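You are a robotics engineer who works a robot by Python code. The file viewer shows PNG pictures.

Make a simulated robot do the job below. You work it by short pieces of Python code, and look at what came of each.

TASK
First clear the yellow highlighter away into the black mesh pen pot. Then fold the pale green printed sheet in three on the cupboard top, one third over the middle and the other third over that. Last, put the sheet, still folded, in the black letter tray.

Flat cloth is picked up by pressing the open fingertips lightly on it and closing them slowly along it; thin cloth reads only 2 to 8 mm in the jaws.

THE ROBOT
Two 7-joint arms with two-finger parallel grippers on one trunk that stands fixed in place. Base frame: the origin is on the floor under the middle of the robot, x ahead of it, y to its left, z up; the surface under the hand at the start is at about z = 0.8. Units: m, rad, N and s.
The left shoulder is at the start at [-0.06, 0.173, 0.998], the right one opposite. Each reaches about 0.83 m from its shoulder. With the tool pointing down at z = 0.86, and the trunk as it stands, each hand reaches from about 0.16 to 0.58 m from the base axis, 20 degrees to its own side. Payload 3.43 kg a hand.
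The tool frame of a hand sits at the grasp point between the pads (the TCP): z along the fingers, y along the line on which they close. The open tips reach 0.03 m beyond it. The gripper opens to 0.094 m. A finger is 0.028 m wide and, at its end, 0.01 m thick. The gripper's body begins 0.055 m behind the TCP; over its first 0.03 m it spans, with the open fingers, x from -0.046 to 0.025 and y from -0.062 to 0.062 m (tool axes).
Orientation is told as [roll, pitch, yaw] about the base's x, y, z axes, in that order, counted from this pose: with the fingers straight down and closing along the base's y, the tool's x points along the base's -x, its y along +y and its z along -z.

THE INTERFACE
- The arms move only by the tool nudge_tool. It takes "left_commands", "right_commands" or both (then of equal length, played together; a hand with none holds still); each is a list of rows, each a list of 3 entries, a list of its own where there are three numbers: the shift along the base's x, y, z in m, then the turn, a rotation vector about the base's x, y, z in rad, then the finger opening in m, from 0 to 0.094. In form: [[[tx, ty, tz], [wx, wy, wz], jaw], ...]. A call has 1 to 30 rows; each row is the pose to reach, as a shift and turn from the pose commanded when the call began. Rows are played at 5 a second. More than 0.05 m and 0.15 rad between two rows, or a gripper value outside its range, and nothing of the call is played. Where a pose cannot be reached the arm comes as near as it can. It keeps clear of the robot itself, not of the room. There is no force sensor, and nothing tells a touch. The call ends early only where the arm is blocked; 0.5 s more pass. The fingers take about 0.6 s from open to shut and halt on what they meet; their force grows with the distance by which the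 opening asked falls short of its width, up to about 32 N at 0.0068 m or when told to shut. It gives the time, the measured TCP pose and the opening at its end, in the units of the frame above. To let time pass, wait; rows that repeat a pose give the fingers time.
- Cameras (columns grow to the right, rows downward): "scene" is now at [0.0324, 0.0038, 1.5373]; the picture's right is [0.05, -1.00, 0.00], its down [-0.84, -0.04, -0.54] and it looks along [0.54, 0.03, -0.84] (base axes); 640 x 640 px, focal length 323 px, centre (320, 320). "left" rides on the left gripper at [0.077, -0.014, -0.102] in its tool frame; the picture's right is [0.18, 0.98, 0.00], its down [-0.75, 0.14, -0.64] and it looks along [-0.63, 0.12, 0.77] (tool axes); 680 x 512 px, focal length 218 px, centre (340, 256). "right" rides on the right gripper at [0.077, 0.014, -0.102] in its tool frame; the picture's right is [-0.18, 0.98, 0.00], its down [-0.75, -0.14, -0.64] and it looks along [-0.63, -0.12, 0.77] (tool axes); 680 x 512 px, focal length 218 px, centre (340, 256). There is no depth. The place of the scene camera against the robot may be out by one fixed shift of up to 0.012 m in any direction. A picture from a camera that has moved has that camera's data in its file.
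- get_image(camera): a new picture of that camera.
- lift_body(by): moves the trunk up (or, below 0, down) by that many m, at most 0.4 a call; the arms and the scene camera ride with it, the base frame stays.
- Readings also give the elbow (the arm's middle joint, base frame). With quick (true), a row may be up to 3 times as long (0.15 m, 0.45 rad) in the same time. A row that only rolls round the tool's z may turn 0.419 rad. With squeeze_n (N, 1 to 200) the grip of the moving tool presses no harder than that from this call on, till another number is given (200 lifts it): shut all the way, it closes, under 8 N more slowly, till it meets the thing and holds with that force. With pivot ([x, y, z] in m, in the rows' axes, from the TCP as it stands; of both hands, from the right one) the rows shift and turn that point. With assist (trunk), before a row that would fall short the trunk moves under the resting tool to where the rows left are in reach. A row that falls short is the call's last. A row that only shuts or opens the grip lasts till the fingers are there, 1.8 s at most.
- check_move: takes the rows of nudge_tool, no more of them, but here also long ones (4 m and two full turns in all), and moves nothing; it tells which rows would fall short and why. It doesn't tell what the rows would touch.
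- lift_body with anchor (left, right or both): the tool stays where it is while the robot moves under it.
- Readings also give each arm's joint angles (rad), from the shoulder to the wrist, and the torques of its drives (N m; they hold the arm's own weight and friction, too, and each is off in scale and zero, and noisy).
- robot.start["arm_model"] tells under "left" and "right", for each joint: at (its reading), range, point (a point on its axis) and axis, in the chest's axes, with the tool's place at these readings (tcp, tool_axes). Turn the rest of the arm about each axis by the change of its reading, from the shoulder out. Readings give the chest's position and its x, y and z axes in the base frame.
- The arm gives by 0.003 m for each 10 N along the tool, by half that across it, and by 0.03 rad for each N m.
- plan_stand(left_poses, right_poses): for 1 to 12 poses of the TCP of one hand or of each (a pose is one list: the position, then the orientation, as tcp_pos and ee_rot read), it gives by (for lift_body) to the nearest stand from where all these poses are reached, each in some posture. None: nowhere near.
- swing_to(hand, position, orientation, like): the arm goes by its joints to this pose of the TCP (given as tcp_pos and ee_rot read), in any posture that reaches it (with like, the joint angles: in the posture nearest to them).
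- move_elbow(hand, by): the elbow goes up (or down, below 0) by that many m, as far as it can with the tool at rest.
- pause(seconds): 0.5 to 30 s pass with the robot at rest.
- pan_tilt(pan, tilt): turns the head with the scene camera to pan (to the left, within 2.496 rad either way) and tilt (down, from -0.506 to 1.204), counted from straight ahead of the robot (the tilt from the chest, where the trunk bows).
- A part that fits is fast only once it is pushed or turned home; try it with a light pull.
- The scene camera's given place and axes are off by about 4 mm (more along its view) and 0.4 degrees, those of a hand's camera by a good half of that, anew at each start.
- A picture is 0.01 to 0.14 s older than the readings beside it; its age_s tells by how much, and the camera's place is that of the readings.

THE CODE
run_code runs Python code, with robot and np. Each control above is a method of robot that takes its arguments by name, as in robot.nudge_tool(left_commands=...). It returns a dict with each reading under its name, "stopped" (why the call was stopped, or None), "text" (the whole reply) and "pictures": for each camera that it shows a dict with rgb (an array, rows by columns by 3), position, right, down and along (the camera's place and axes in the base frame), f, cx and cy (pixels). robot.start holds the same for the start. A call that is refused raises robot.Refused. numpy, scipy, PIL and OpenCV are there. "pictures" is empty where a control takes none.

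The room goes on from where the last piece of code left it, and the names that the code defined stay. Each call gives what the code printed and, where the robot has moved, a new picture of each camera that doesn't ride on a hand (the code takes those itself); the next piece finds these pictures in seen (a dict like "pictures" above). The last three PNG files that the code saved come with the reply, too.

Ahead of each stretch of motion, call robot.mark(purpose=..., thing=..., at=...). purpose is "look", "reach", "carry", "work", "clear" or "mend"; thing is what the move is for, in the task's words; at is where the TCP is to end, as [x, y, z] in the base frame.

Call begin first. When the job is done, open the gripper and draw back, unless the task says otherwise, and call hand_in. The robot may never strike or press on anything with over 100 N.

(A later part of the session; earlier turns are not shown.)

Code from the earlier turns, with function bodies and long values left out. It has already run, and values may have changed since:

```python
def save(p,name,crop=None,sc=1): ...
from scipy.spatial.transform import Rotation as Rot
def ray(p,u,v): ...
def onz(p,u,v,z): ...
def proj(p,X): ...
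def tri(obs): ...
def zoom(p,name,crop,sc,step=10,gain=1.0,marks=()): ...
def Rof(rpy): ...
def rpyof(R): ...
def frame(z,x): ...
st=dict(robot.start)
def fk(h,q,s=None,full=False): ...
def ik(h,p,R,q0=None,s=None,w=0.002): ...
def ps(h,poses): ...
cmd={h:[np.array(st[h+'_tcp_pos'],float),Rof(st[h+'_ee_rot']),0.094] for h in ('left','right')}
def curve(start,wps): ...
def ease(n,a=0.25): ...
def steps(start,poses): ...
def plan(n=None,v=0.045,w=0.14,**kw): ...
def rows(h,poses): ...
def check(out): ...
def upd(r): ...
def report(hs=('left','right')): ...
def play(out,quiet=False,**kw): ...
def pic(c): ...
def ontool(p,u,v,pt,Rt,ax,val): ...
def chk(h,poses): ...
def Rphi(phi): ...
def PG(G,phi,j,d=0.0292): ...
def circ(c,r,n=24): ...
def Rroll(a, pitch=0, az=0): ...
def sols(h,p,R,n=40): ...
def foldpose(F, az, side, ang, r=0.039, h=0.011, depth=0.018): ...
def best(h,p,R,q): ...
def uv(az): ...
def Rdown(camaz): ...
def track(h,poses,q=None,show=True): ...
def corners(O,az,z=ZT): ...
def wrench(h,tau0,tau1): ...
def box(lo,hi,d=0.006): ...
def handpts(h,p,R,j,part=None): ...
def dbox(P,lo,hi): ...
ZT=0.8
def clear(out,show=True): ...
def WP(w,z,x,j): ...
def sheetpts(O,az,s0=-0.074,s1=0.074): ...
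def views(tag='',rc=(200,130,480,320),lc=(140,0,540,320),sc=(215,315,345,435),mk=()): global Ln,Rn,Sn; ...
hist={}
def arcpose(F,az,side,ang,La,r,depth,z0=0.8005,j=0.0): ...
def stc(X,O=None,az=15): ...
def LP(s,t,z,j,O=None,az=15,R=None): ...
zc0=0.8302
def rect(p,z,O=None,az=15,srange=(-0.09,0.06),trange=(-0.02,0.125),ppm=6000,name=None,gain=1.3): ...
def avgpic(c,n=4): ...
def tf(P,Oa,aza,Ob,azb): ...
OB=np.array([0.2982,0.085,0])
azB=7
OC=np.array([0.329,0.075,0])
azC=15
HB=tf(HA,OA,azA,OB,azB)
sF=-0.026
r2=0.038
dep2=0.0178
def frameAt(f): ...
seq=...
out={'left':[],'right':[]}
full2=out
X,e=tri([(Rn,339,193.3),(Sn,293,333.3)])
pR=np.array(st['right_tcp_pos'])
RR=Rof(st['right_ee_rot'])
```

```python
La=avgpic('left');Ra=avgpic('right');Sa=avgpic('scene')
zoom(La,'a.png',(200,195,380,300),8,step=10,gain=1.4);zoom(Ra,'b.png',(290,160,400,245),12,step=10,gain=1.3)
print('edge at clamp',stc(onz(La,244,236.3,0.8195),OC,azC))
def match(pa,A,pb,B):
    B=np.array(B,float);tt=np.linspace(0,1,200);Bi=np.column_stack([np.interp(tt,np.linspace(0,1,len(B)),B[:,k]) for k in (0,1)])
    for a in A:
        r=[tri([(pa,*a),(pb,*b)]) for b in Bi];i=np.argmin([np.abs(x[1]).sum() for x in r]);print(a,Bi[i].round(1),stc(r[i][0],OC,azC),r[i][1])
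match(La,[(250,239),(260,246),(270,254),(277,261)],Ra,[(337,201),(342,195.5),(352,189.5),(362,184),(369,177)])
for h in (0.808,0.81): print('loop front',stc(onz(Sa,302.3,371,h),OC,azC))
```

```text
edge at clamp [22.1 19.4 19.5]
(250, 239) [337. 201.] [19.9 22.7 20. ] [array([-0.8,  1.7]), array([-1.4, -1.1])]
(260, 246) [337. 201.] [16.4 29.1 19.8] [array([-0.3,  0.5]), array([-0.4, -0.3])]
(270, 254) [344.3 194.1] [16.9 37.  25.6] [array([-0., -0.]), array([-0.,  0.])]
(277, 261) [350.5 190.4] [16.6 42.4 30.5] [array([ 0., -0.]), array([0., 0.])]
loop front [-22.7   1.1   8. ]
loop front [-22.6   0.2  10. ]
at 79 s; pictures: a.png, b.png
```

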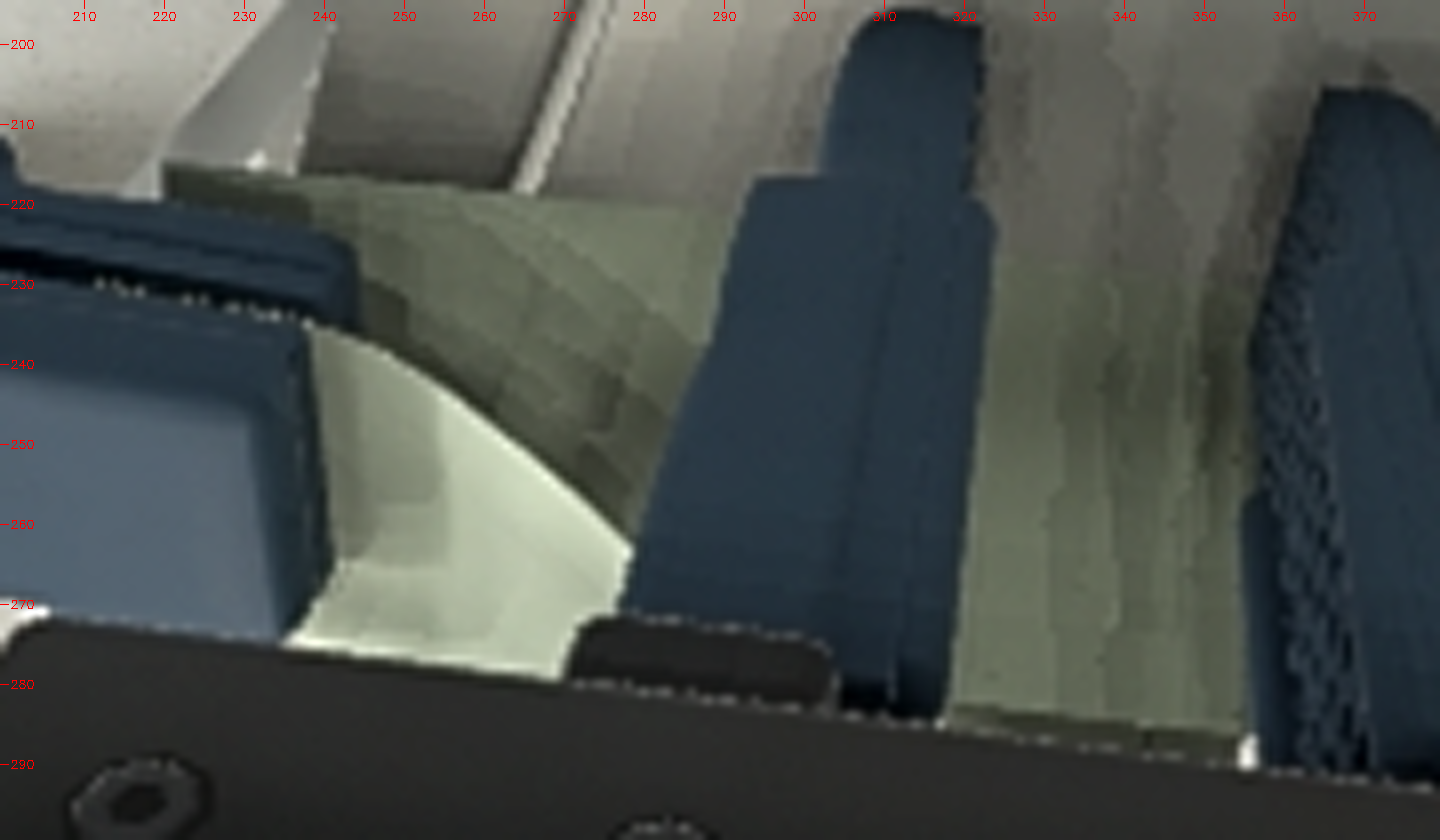

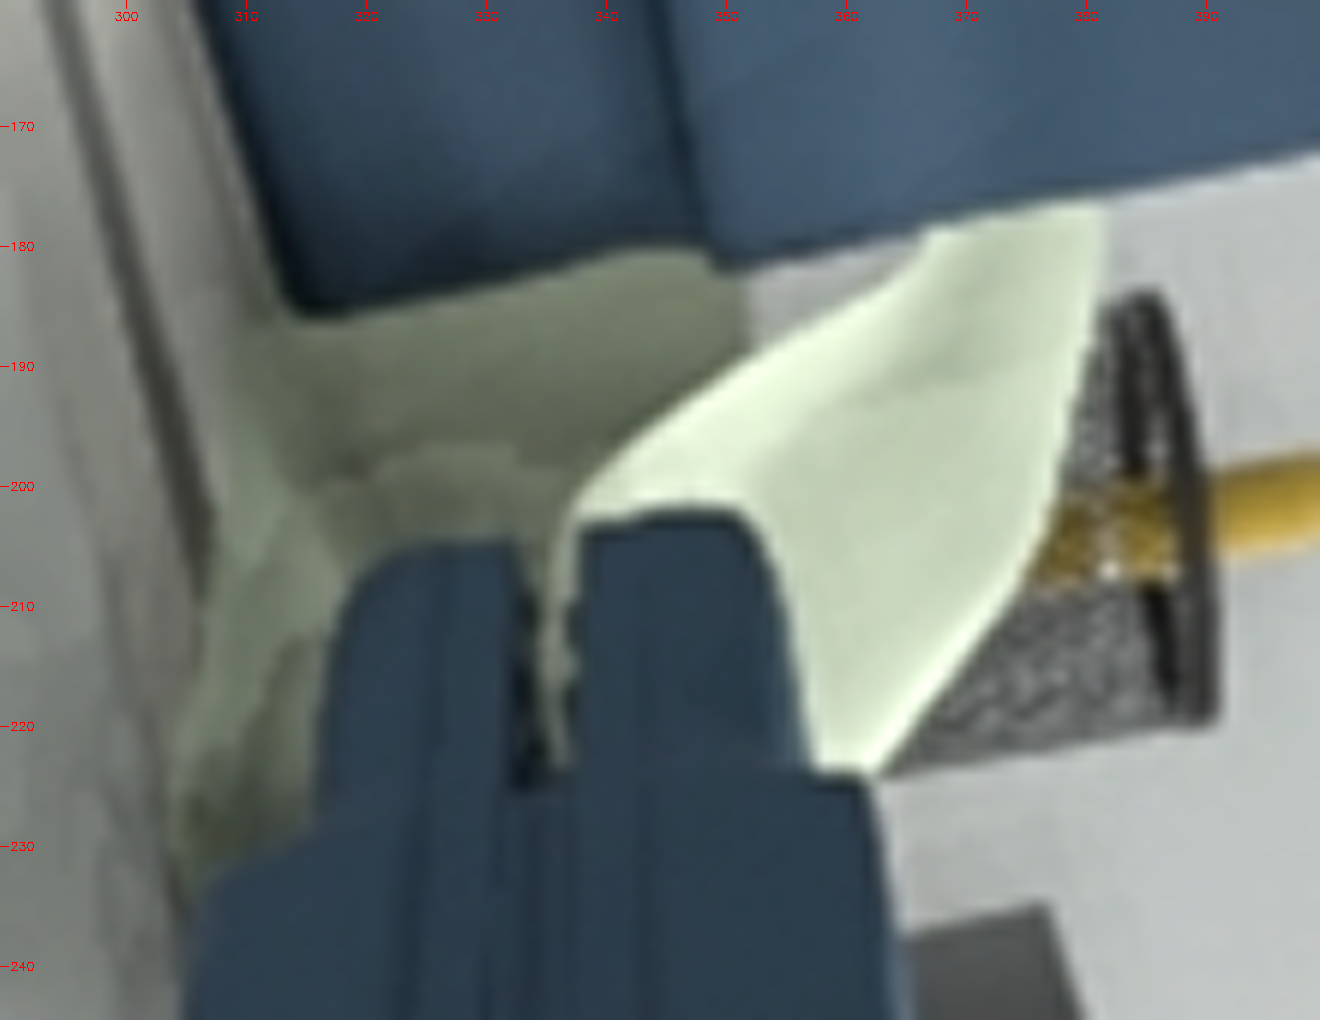

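```python
match(La,[(320,283),(330,284),(340,285),(353,286.5)],Ra,[(351.8,178),(351.5,185),(351.3,192),(352,200)])
for px in ((298,357),(291.5,343),(290,334)):
    print(px,[stc(onz(Sa,*px,ZT+h),OC,azC).tolist() for h in (0.02,0.035,0.05,0.065)])
for px in ((381.5,177),(378,195),(375,208),(362,224),(365,181),(351.5,182),(351.5,189)):
    o,d=ray(Ra,*px);uC,vC=uv(azC)
    print(px,[stc(o+d*((t-(o-OC)@uC)/(d@uC)),OC,azC).tolist() for t in (0.04,0.06,0.08,0.1)])
Ru,Su,Lu,_=hist['up2']
zoom(Lu,'a.png',(300,250,380,300),12,step=10,gain=2.0);zoom(La,'b.png',(300,250,380,300),12,step=10,gain=2.0)
zoom(Sa,'c.png',(270,322,312,380),18,step=10,gain=1.1)
```

```text
(320, 283) [351.4 192.8] [ 2.7 72.  29.8] [array([ 0., -0.]), array([-0.,  0.])]
(330, 284) [351.4 188.7] [ 3.8 78.7 30.3] [array([-0., -0.]), array([-0.,  0.])]
(340, 285) [351.5 184.5] [ 5.1 85.4 30.9] [array([ 0., -0.]), array([-0.,  0.])]
(353, 286.5) [351.7 179.7] [ 6.6 94.2 31.6] [array([-0., -0.]), array([-0.,  0.])]
(298, 357) [[-18.7, 34.5, 20.0], [-18.3, 27.1, 35.0], [-17.8, 19.7, 50.0], [-17.4, 12.3, 65.0]]
(291.5, 343) [[-9.5, 76.3, 20.0], [-9.3, 68.0, 35.0], [-9.0, 59.8, 50.0], [-8.8, 51.5, 65.0]]
(290, 334) [[-10.1, 102.9, 20.0], [-9.8, 94.1, 35.0], [-9.6, 85.3, 50.0], [-9.3, 76.5, 65.0]]
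(381.5, 177) [[23.0, 40.0, 54.1], [15.8, 60.0, 56.4], [8.5, 80.0, 58.7], [1.3, 100.0, 60.9]]
(378, 195) [[9.9, 40.0, 50.4], [1.1, 60.0, 52.2], [-7.8, 80.0, 53.9], [-16.7, 100.0, 55.7]]
(375, 208) [[-0.3, 40.0, 47.0], [-10.5, 60.0, 48.4], [-20.6, 80.0, 49.8], [-30.8, 100.0, 51.1]]
(362, 224) [[-12.6, 40.0, 34.9], [-24.3, 60.0, 34.8], [-36.0, 80.0, 34.6], [-47.7, 100.0, 34.5]]
(365, 181) [[22.5, 40.0, 42.1], [15.2, 60.0, 42.8], [7.9, 80.0, 43.6], [0.6, 100.0, 44.3]]
(351.5, 182) [[23.7, 40.0, 32.3], [16.6, 60.0, 31.8], [9.5, 80.0, 31.4], [2.4, 100.0, 30.9]]
(351.5, 189) [[18.6, 40.0, 31.4], [10.8, 60.0, 30.8], [3.0, 80.0, 30.2], [-4.8, 100.0, 29.6]]
at 79 s; pictures: a.png, b.png, c.png
```

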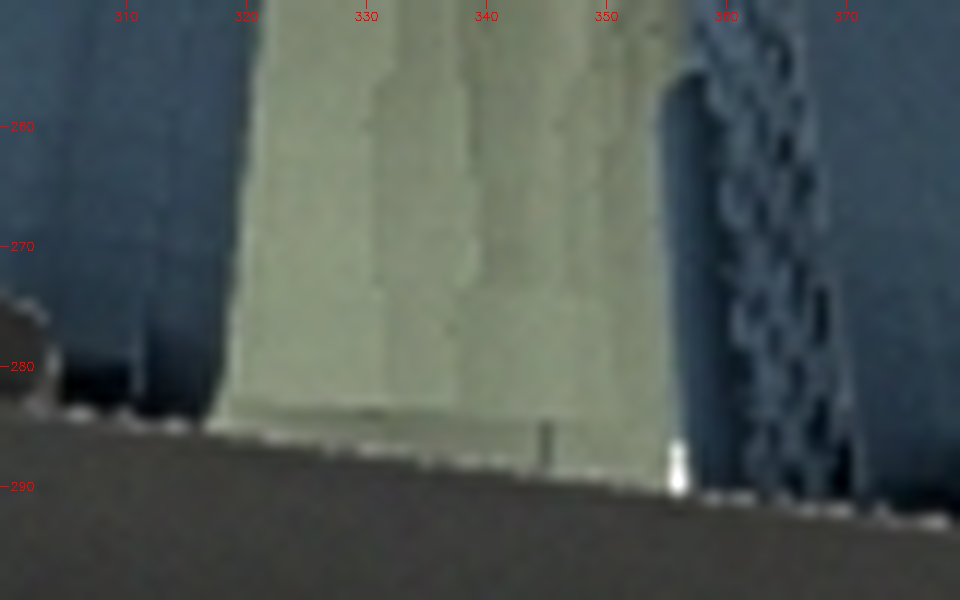

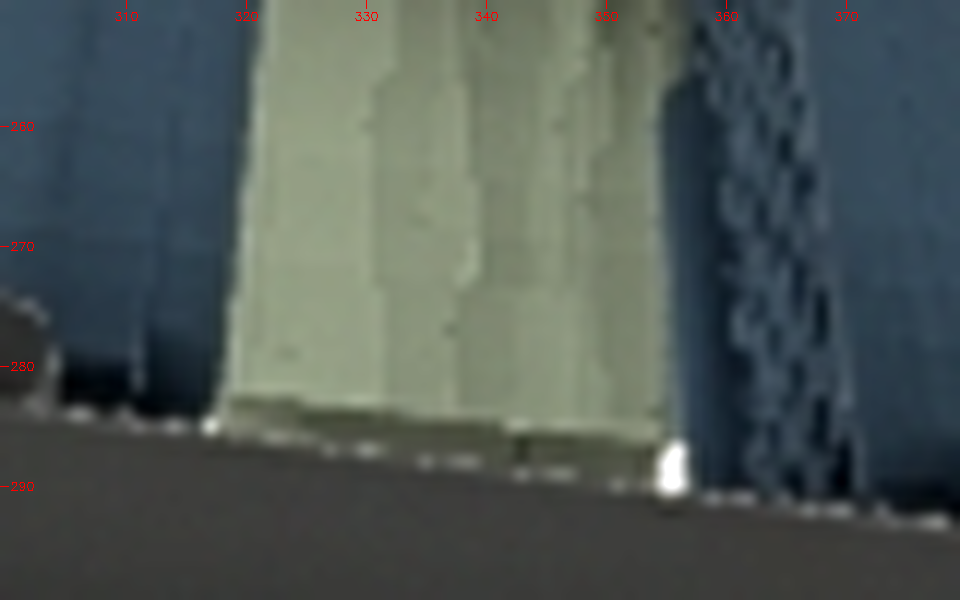

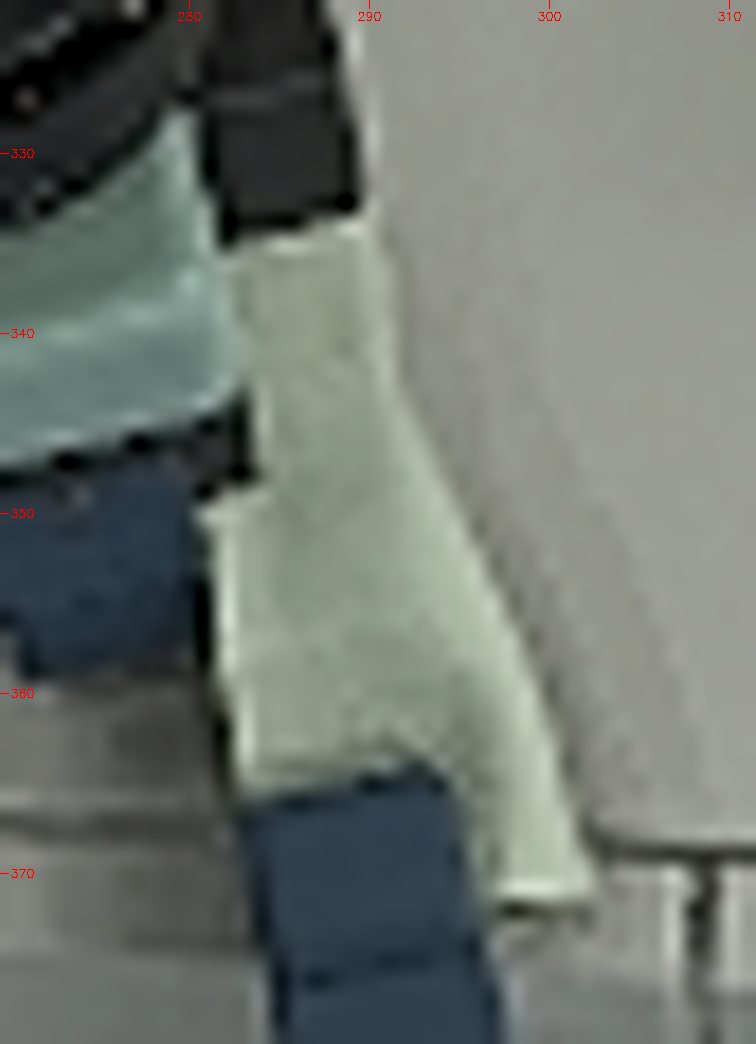

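```python
p,R,_=cmd['right'];tau0=st['right_joint torques']
uC,vC=uv(azC)
Rl=Rot.from_rotvec(-np.radians(1)*uv(17)[0]).as_matrix()@R
print(Rl.round(3))
o=[(np.array([p[0],p[1],z]),Rl,0) for z in (0.818,0.8152,0.8128,0.811,0.8098)]
check({'right':o})
play({'right':o});print(wrench('right',tau0,st['right_joint torques']))
views('pin2',rc=(260,130,420,280),lc=(190,150,430,310),sc=(245,310,325,395))
zoom(Sn,'c.png',(255,315,325,390),12,step=10,gain=1.2)
```

```text
[[-0.292 -0.     0.956]
 [ 0.956  0.     0.292]
 [-0.     1.    -0.   ]]
5 rows: every row is in reach
right pos [0.3137, 0.079, 0.8128] err [-0.0005  0.0007  0.003 ] rot err [ 0.005 -0.006 -0.002] open 0.0014 
   q [0.283, 1.536, 0.681, 2.288, 2.651, 1.845, -2.845] 
   tau [-4.42, -7.43, 3.18, 2.08, 0.42, -0.13, 0.07] elbow [0.2468, -0.2312, 0.9101]
t 80.3 chest [-0.0909, 0.0, 1.002]
[-0.23203064 -1.0398152   8.07071744]
at 80 s; pictures: scene, a.png, b.png, c.png
```

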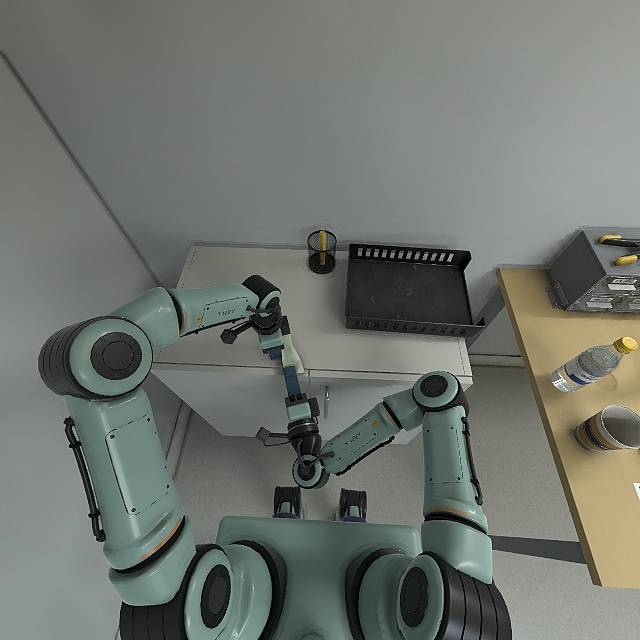

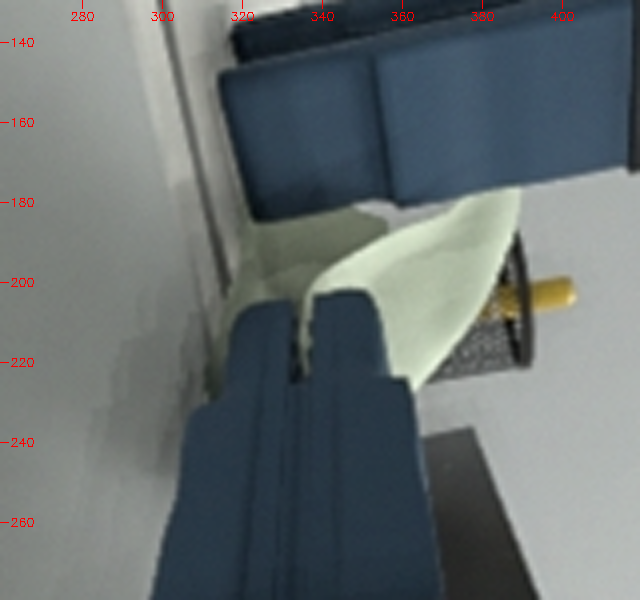

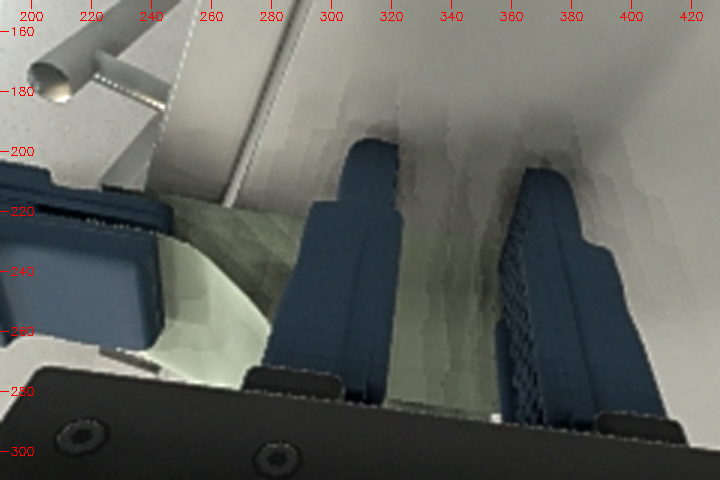

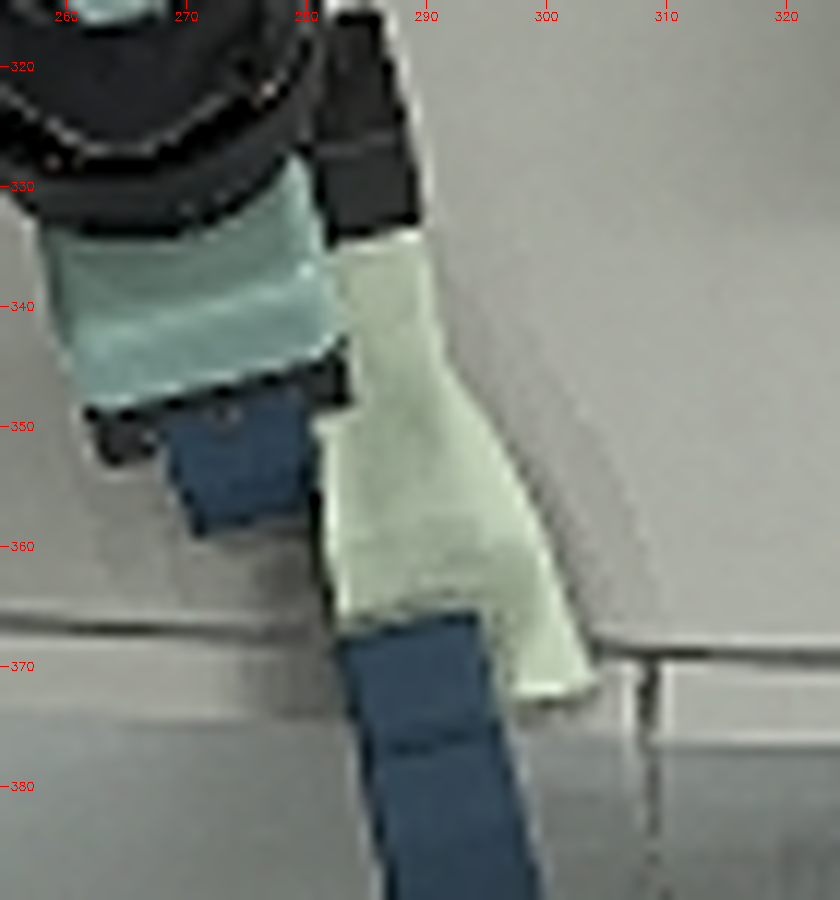

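```python
print(stc(cmd['left'][0],OC,azC))
RhC=cmd['left'][1]
wps=[LP(0.0355,0.0785,zc0+0.003,0.026,OC,azC,RhC),LP(0.044,0.0785,zc0+0.008,0.026,OC,azC,RhC),LP(0.054,0.076,zc0+0.022,0.026,OC,azC,RhC),LP(0.056,0.072,zc0+0.05,0.026,OC,azC,Rdown(106))]
out=plan(left=wps,v=0.012);check(out);clear(out)
robot.mark(purpose='reach',thing='pale green printed sheet',at=list(map(float,LP(-0.02,0.07,0.832,0,OC,azC)[0])))
play(out)
views('free2',rc=(260,120,440,280),lc=(190,150,430,310),sc=(245,310,325,395))
zoom(Sn,'c.png',(255,315,325,390),12,step=10,gain=1.2)
```

```text
[35.2 78.5 28. ]
8 rows: every row is in reach
clear mm hands [32, 33, 35, 38, 41, 42, 46, 49] 
 cupboard [0, 3, 7, 14, 24, 35, 45, 50] tray 0.134 handles 0.095
left pos [0.3826, 0.147, 0.881] err [-0.0015 -0.0007  0.0008] rot err [-0.002 -0.004 -0.   ] open 0.027 
   q [0.112, 0.457, 0.375, 1.751, 2.487, -0.988, 2.421] 
   tau [-5.78, -14.4, 4.02, -5.01, -0.06, -0.23, -0.07] elbow [0.1496, 0.2751, 1.2272]
t 82.3 chest [-0.0906, -0.0001, 1.002]
at 82 s; pictures: scene, a.png, b.png, c.png
```

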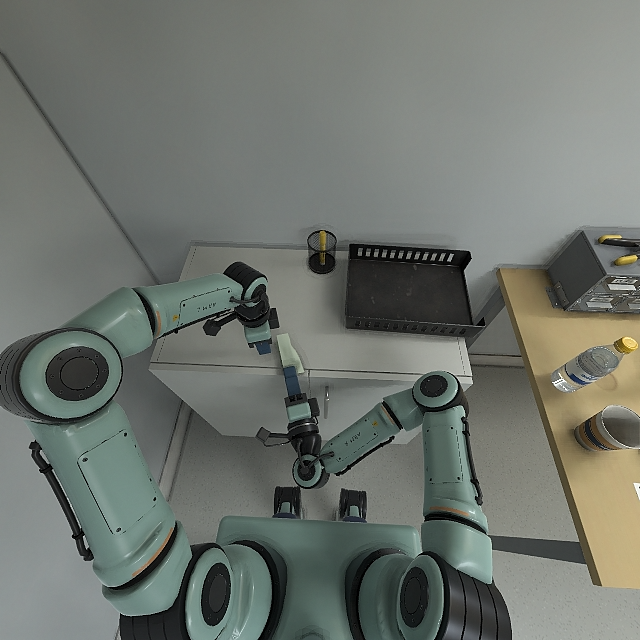

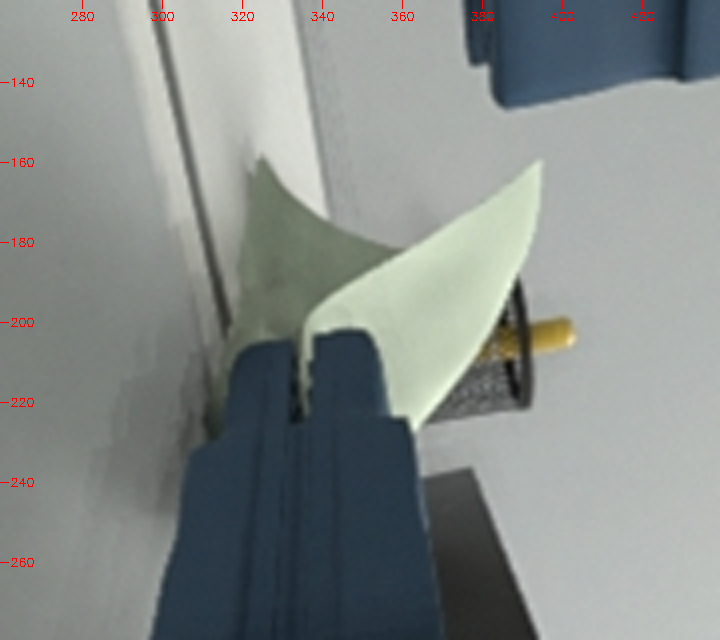

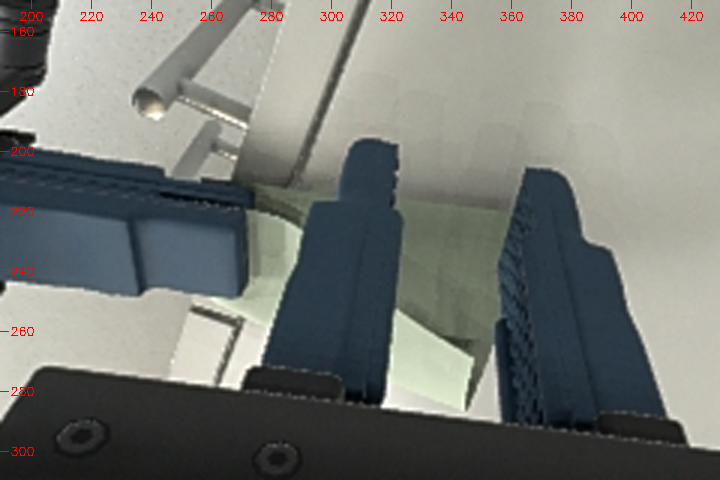

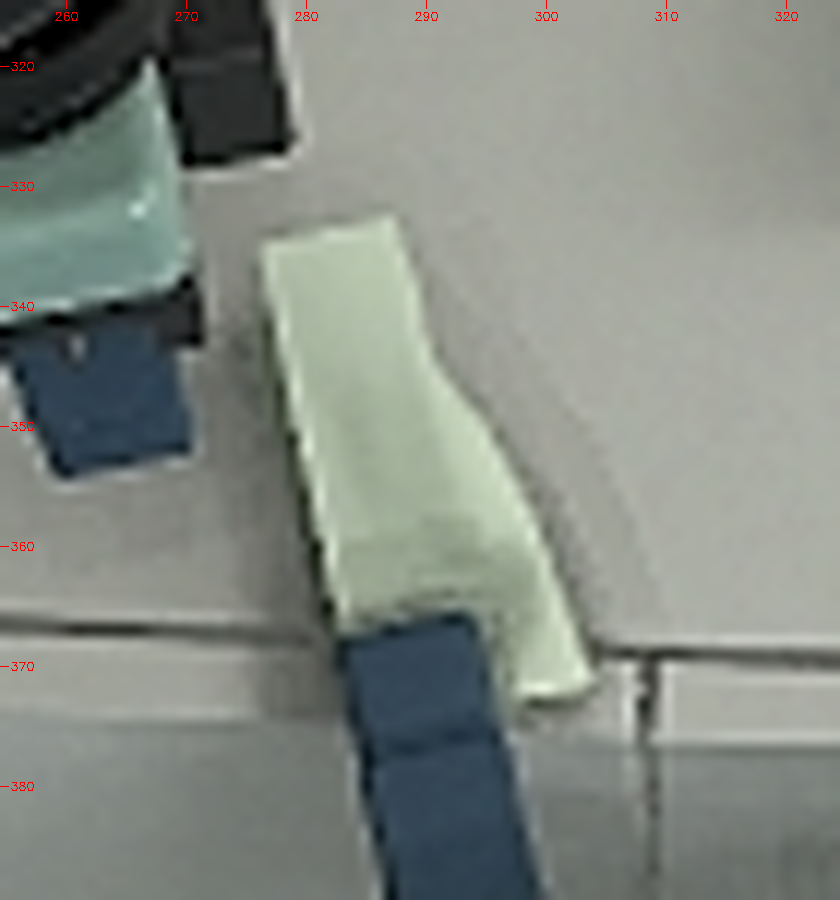

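```python
La=avgpic('left',6);Ra=avgpic('right',6);Sa=avgpic('scene',6)
zoom(La,'a.png',(240,195,370,295),10,step=10,gain=1.5);zoom(Ra,'b.png',(300,145,405,240),11,step=10,gain=1.3)
zoom(Sa,'c.png',(270,325,310,380),18,step=10,gain=1.1)
X,e=tri([(Ra,394.5,159),(La,347,269),(Sa,276.2,334.5)]);print('flap2 far',stc(X,OC,azC),e)
print('crease1 back',stc(onz(Ra,324.7,158,0.803),OC,azC),'crease 1',[stc(onz(La,*p,0.802),OC,azC).tolist() for p in ((275,212),(325,216),(357,219.5))])
match(La,[(322,252),(335,261),(346,268)],Ra,[(337,198),(350,189),(362,181),(378,171),(394.5,159)])
```

```text
flap2 far [23.2 82.5 63.8] [array([-0.2, -0.2]), array([-0.2,  0.2]), array([0., 0.])]
crease1 back [31.7 97.7  3. ] crease 1 [[24.4, 15.7, 2.0], [29.4, 61.8, 2.0], [31.7, 92.3, 2.0]]
(322, 252) [377.  171.7] [21.6 62.8 46. ] [array([-0., -0.]), array([ 0., -0.])]
(335, 261) [385.9 165.3] [21.9 73.6 55. ] [array([-0., -0.]), array([ 0., -0.])]
(346, 268) [390.5 161.9] [21.3 82.4 60.5] [array([ 0., -0.]), array([0., 0.])]
at 82 s; pictures: a.png, b.png, c.png
```

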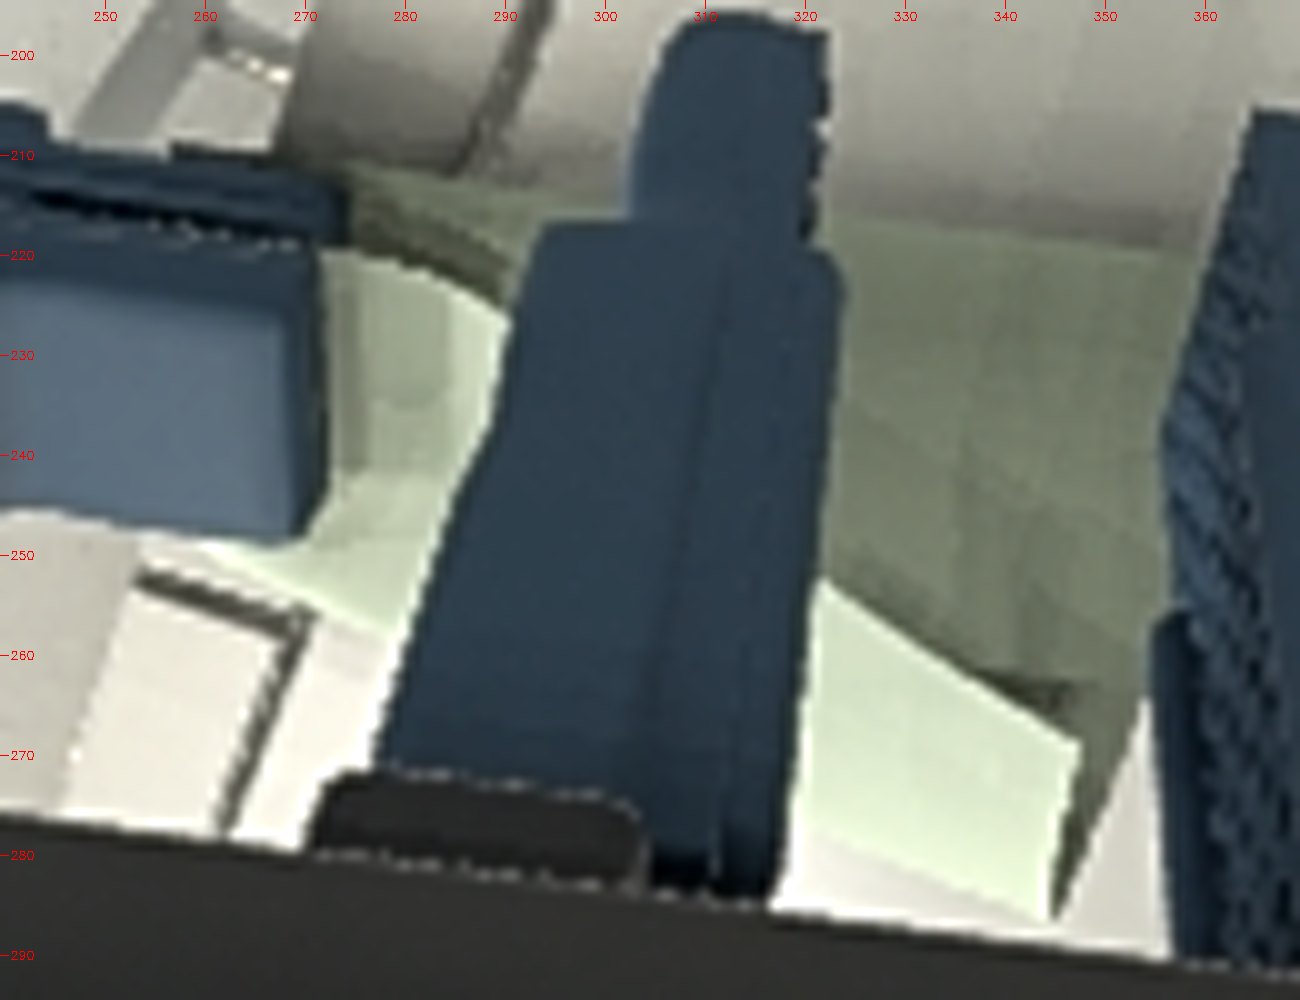

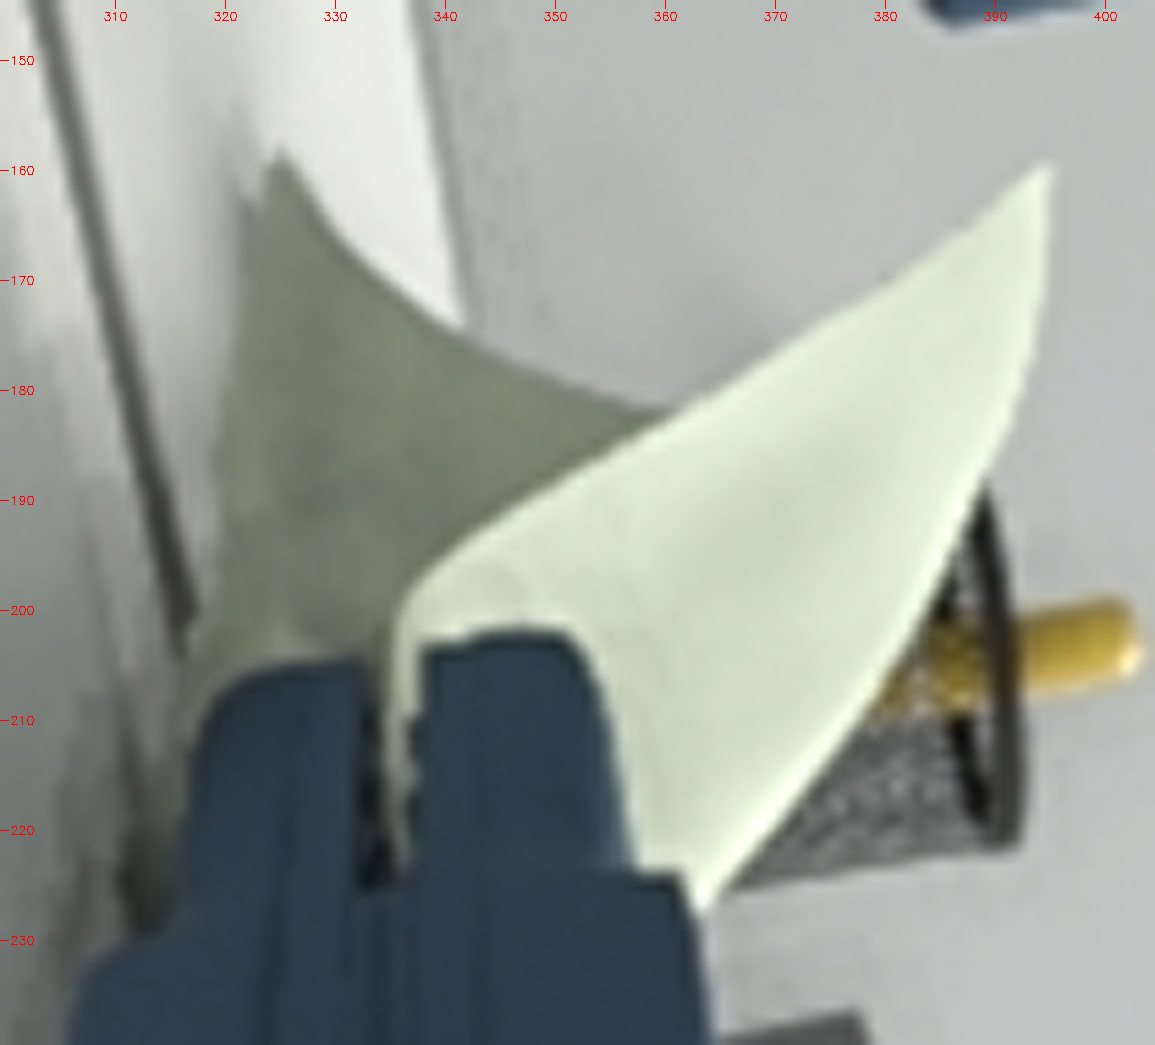

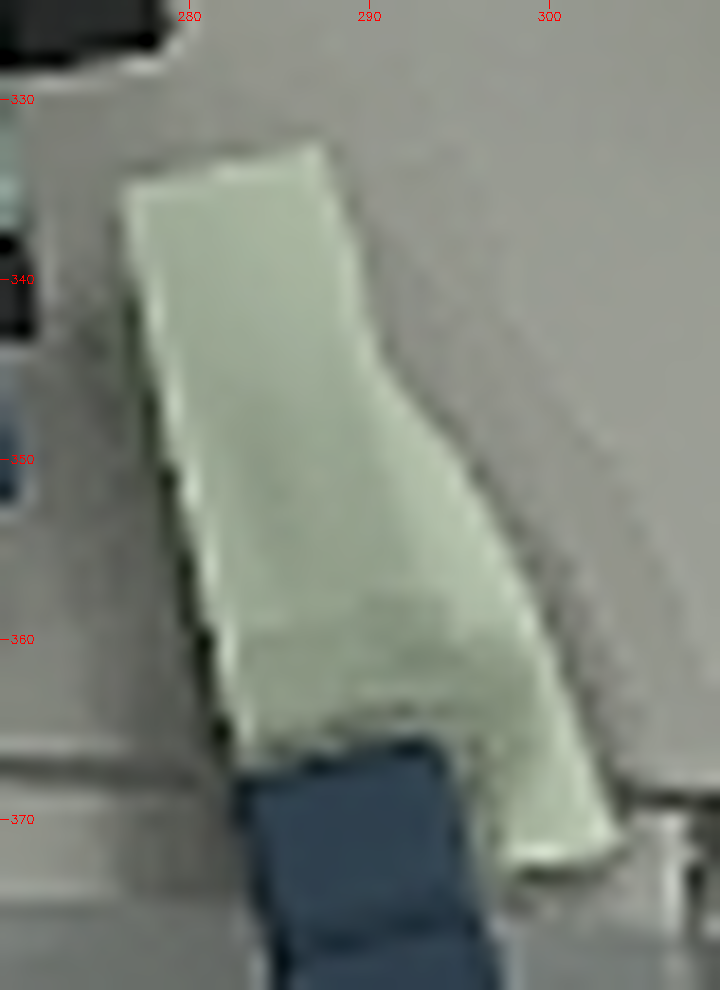

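```python
RhC=Rdown(105)
def LC(s,t,h,j=0.026,R=None): return LP(s/1000,t/1000,zc0+h/1000,j,OC,azC,RhC if R is None else R)
def arcC(deg,s): 
    a=np.radians(deg);return LC(s,22+66*np.cos(a)-23,13+66*np.sin(a))
wps=[LC(46,57,68),LC(20,49,71),LC(-3,49,67),arcC(41,-6),arcC(30,-6),arcC(16,-6)]
out=plan(left=wps,v=0.011);check(out);clear(out)
robot.mark(purpose='work',thing='pale green printed sheet',at=list(map(float,LC(-15,65,1)[0])))
play(out)
def views2(tag):
    global La,Ra,Sa
    La=avgpic('left',3);Ra=avgpic('right',3);Sa=avgpic('scene',3);hist[tag]=(Ra,Sa,La,dict(st))
    zoom(La,'a.png',(220,130,420,300),6,step=10,gain=1.4);zoom(Ra,'b.png',(295,140,415,250),8,step=10,gain=1.3)
    zoom(Sa,'c.png',(262,318,322,385),14,step=10,gain=1.1)
views2('p2a')
```

```text
16 rows: every row is in reach
clear mm hands [49, 50, 51, 53, 52, 53, 52, 51, 50, 47, 39, 34, 30, 27, 26, 25] 
 cupboard [53, 57, 63, 68, 70, 71, 71, 71, 69, 66, 58, 52, 45, 39, 34, 31] tray 0.108 handles 0.118
left pos [0.3898, 0.0857, 0.8632] err [-0.0011  0.0003  0.0018] rot err [-0.002 -0.005  0.001] open 0.027 
   q [-0.017, 0.576, 0.367, 1.702, 2.433, -0.986, 2.562] 
   tau [-6.12, -14.42, 3.59, -4.46, -0.13, -0.06, 0.02] elbow [0.1762, 0.2469, 1.2087]
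t 85.8 chest [-0.0906, -0.0001, 1.002]
at 86 s; pictures: scene, a.png, b.png, c.png
```

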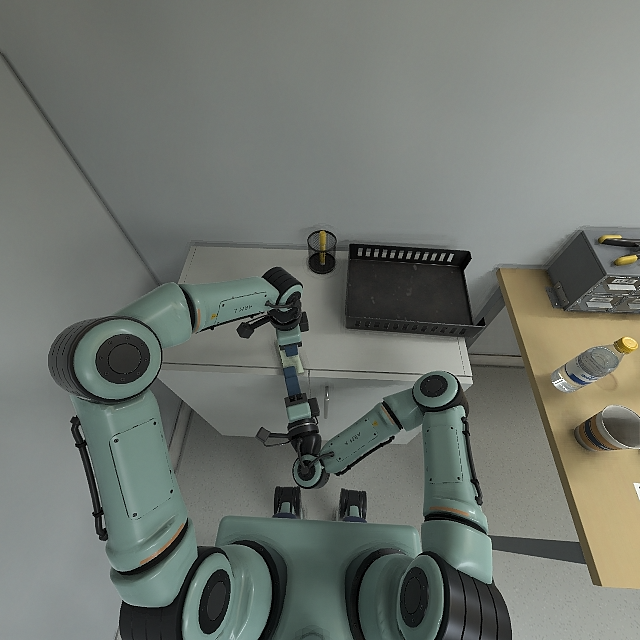

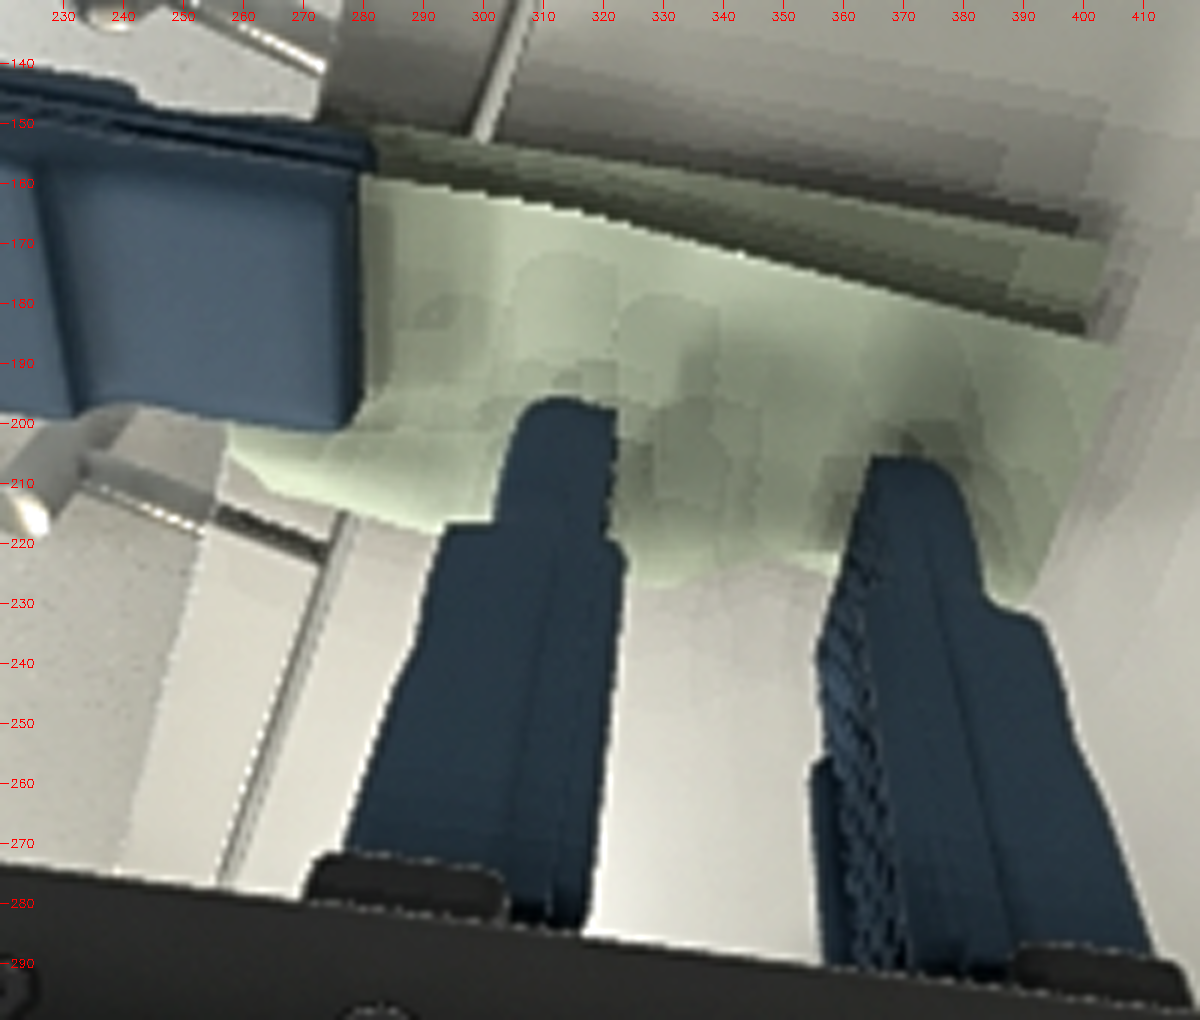

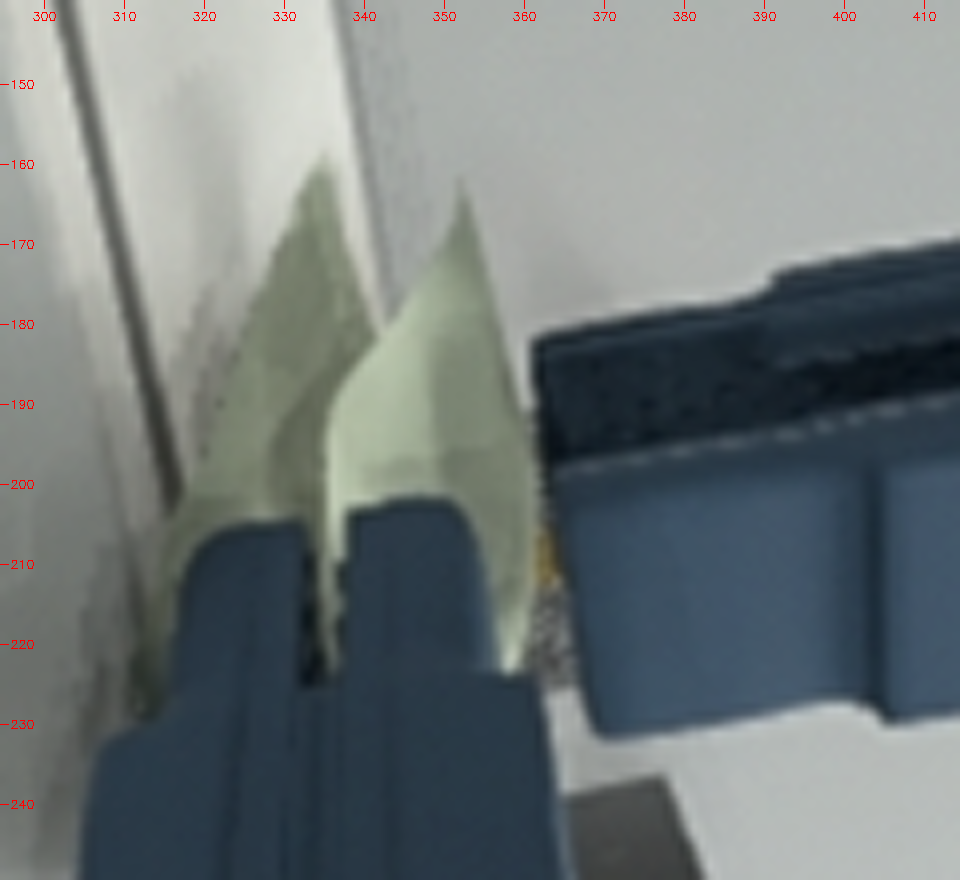

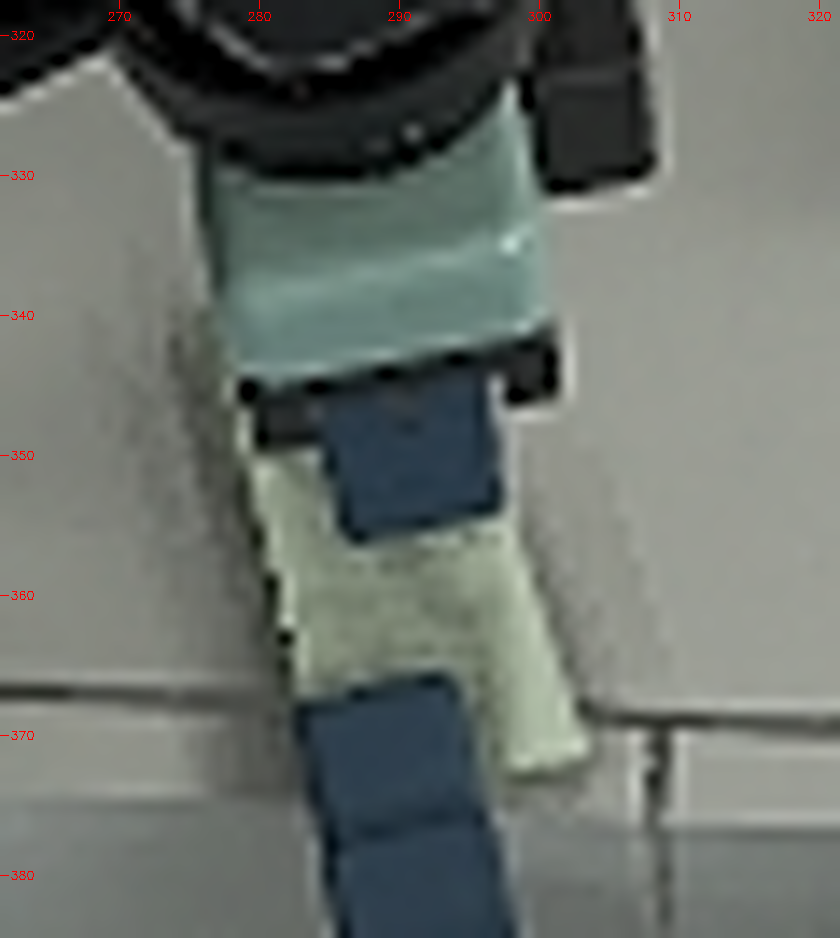

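```python
print('flap2 far',stc(tri([(Ra,352.3,161.5),(La,407,187)])[0],OC,azC),'crease1 back',stc(tri([(Ra,335,158.5),(La,404,170)])[0],OC,azC))
for px in ((258,205),(290,217),(330,227.5),(347,223.5),(358,225),(390,229)): print(px,[stc(onz(La,*px,ZT+h),OC,azC).tolist() for h in (0.012,0.02,0.027)])
out=plan(left=[arcC(8,-7),arcC(0,-8)],v=0.005)
play(out);views2('p2b')
```

```text
flap2 far [23.6 99.8 27.7] crease1 back [29.3 99.4 12.2]
(258, 205) [[-15.7, 0.4, 12.0], [-11.1, 2.8, 20.0], [-7.1, 5.0, 27.0]]
(290, 217) [[-21.7, 24.6, 12.0], [-16.8, 25.8, 20.0], [-12.5, 26.8, 27.0]]
(330, 227.5) [[-25.5, 57.1, 12.0], [-20.4, 56.6, 20.0], [-15.9, 56.1, 27.0]]
(347, 223.5) [[-19.2, 70.0, 12.0], [-14.4, 68.8, 20.0], [-10.3, 67.7, 27.0]]
(358, 225) [[-19.0, 79.1, 12.0], [-14.2, 77.4, 20.0], [-10.0, 75.8, 27.0]]
(390, 229) [[-17.9, 105.9, 12.0], [-13.2, 102.8, 20.0], [-9.0, 100.0, 27.0]]
left pos [0.3937, 0.0848, 0.8447] err [-0.0002  0.0007  0.0015] rot err [-0.002 -0.005  0.001] open 0.027 
   q [-0.017, 0.616, 0.351, 1.695, 2.412, -0.953, 2.574] 
   tau [-6.1, -14.26, 3.39, -4.42, -0.14, -0.07, 0.03] elbow [0.1833, 0.2435, 1.1982]
t 87.1 chest [-0.0906, -0.0001, 1.002]
at 87 s; pictures: scene, a.png, b.png, c.png
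```

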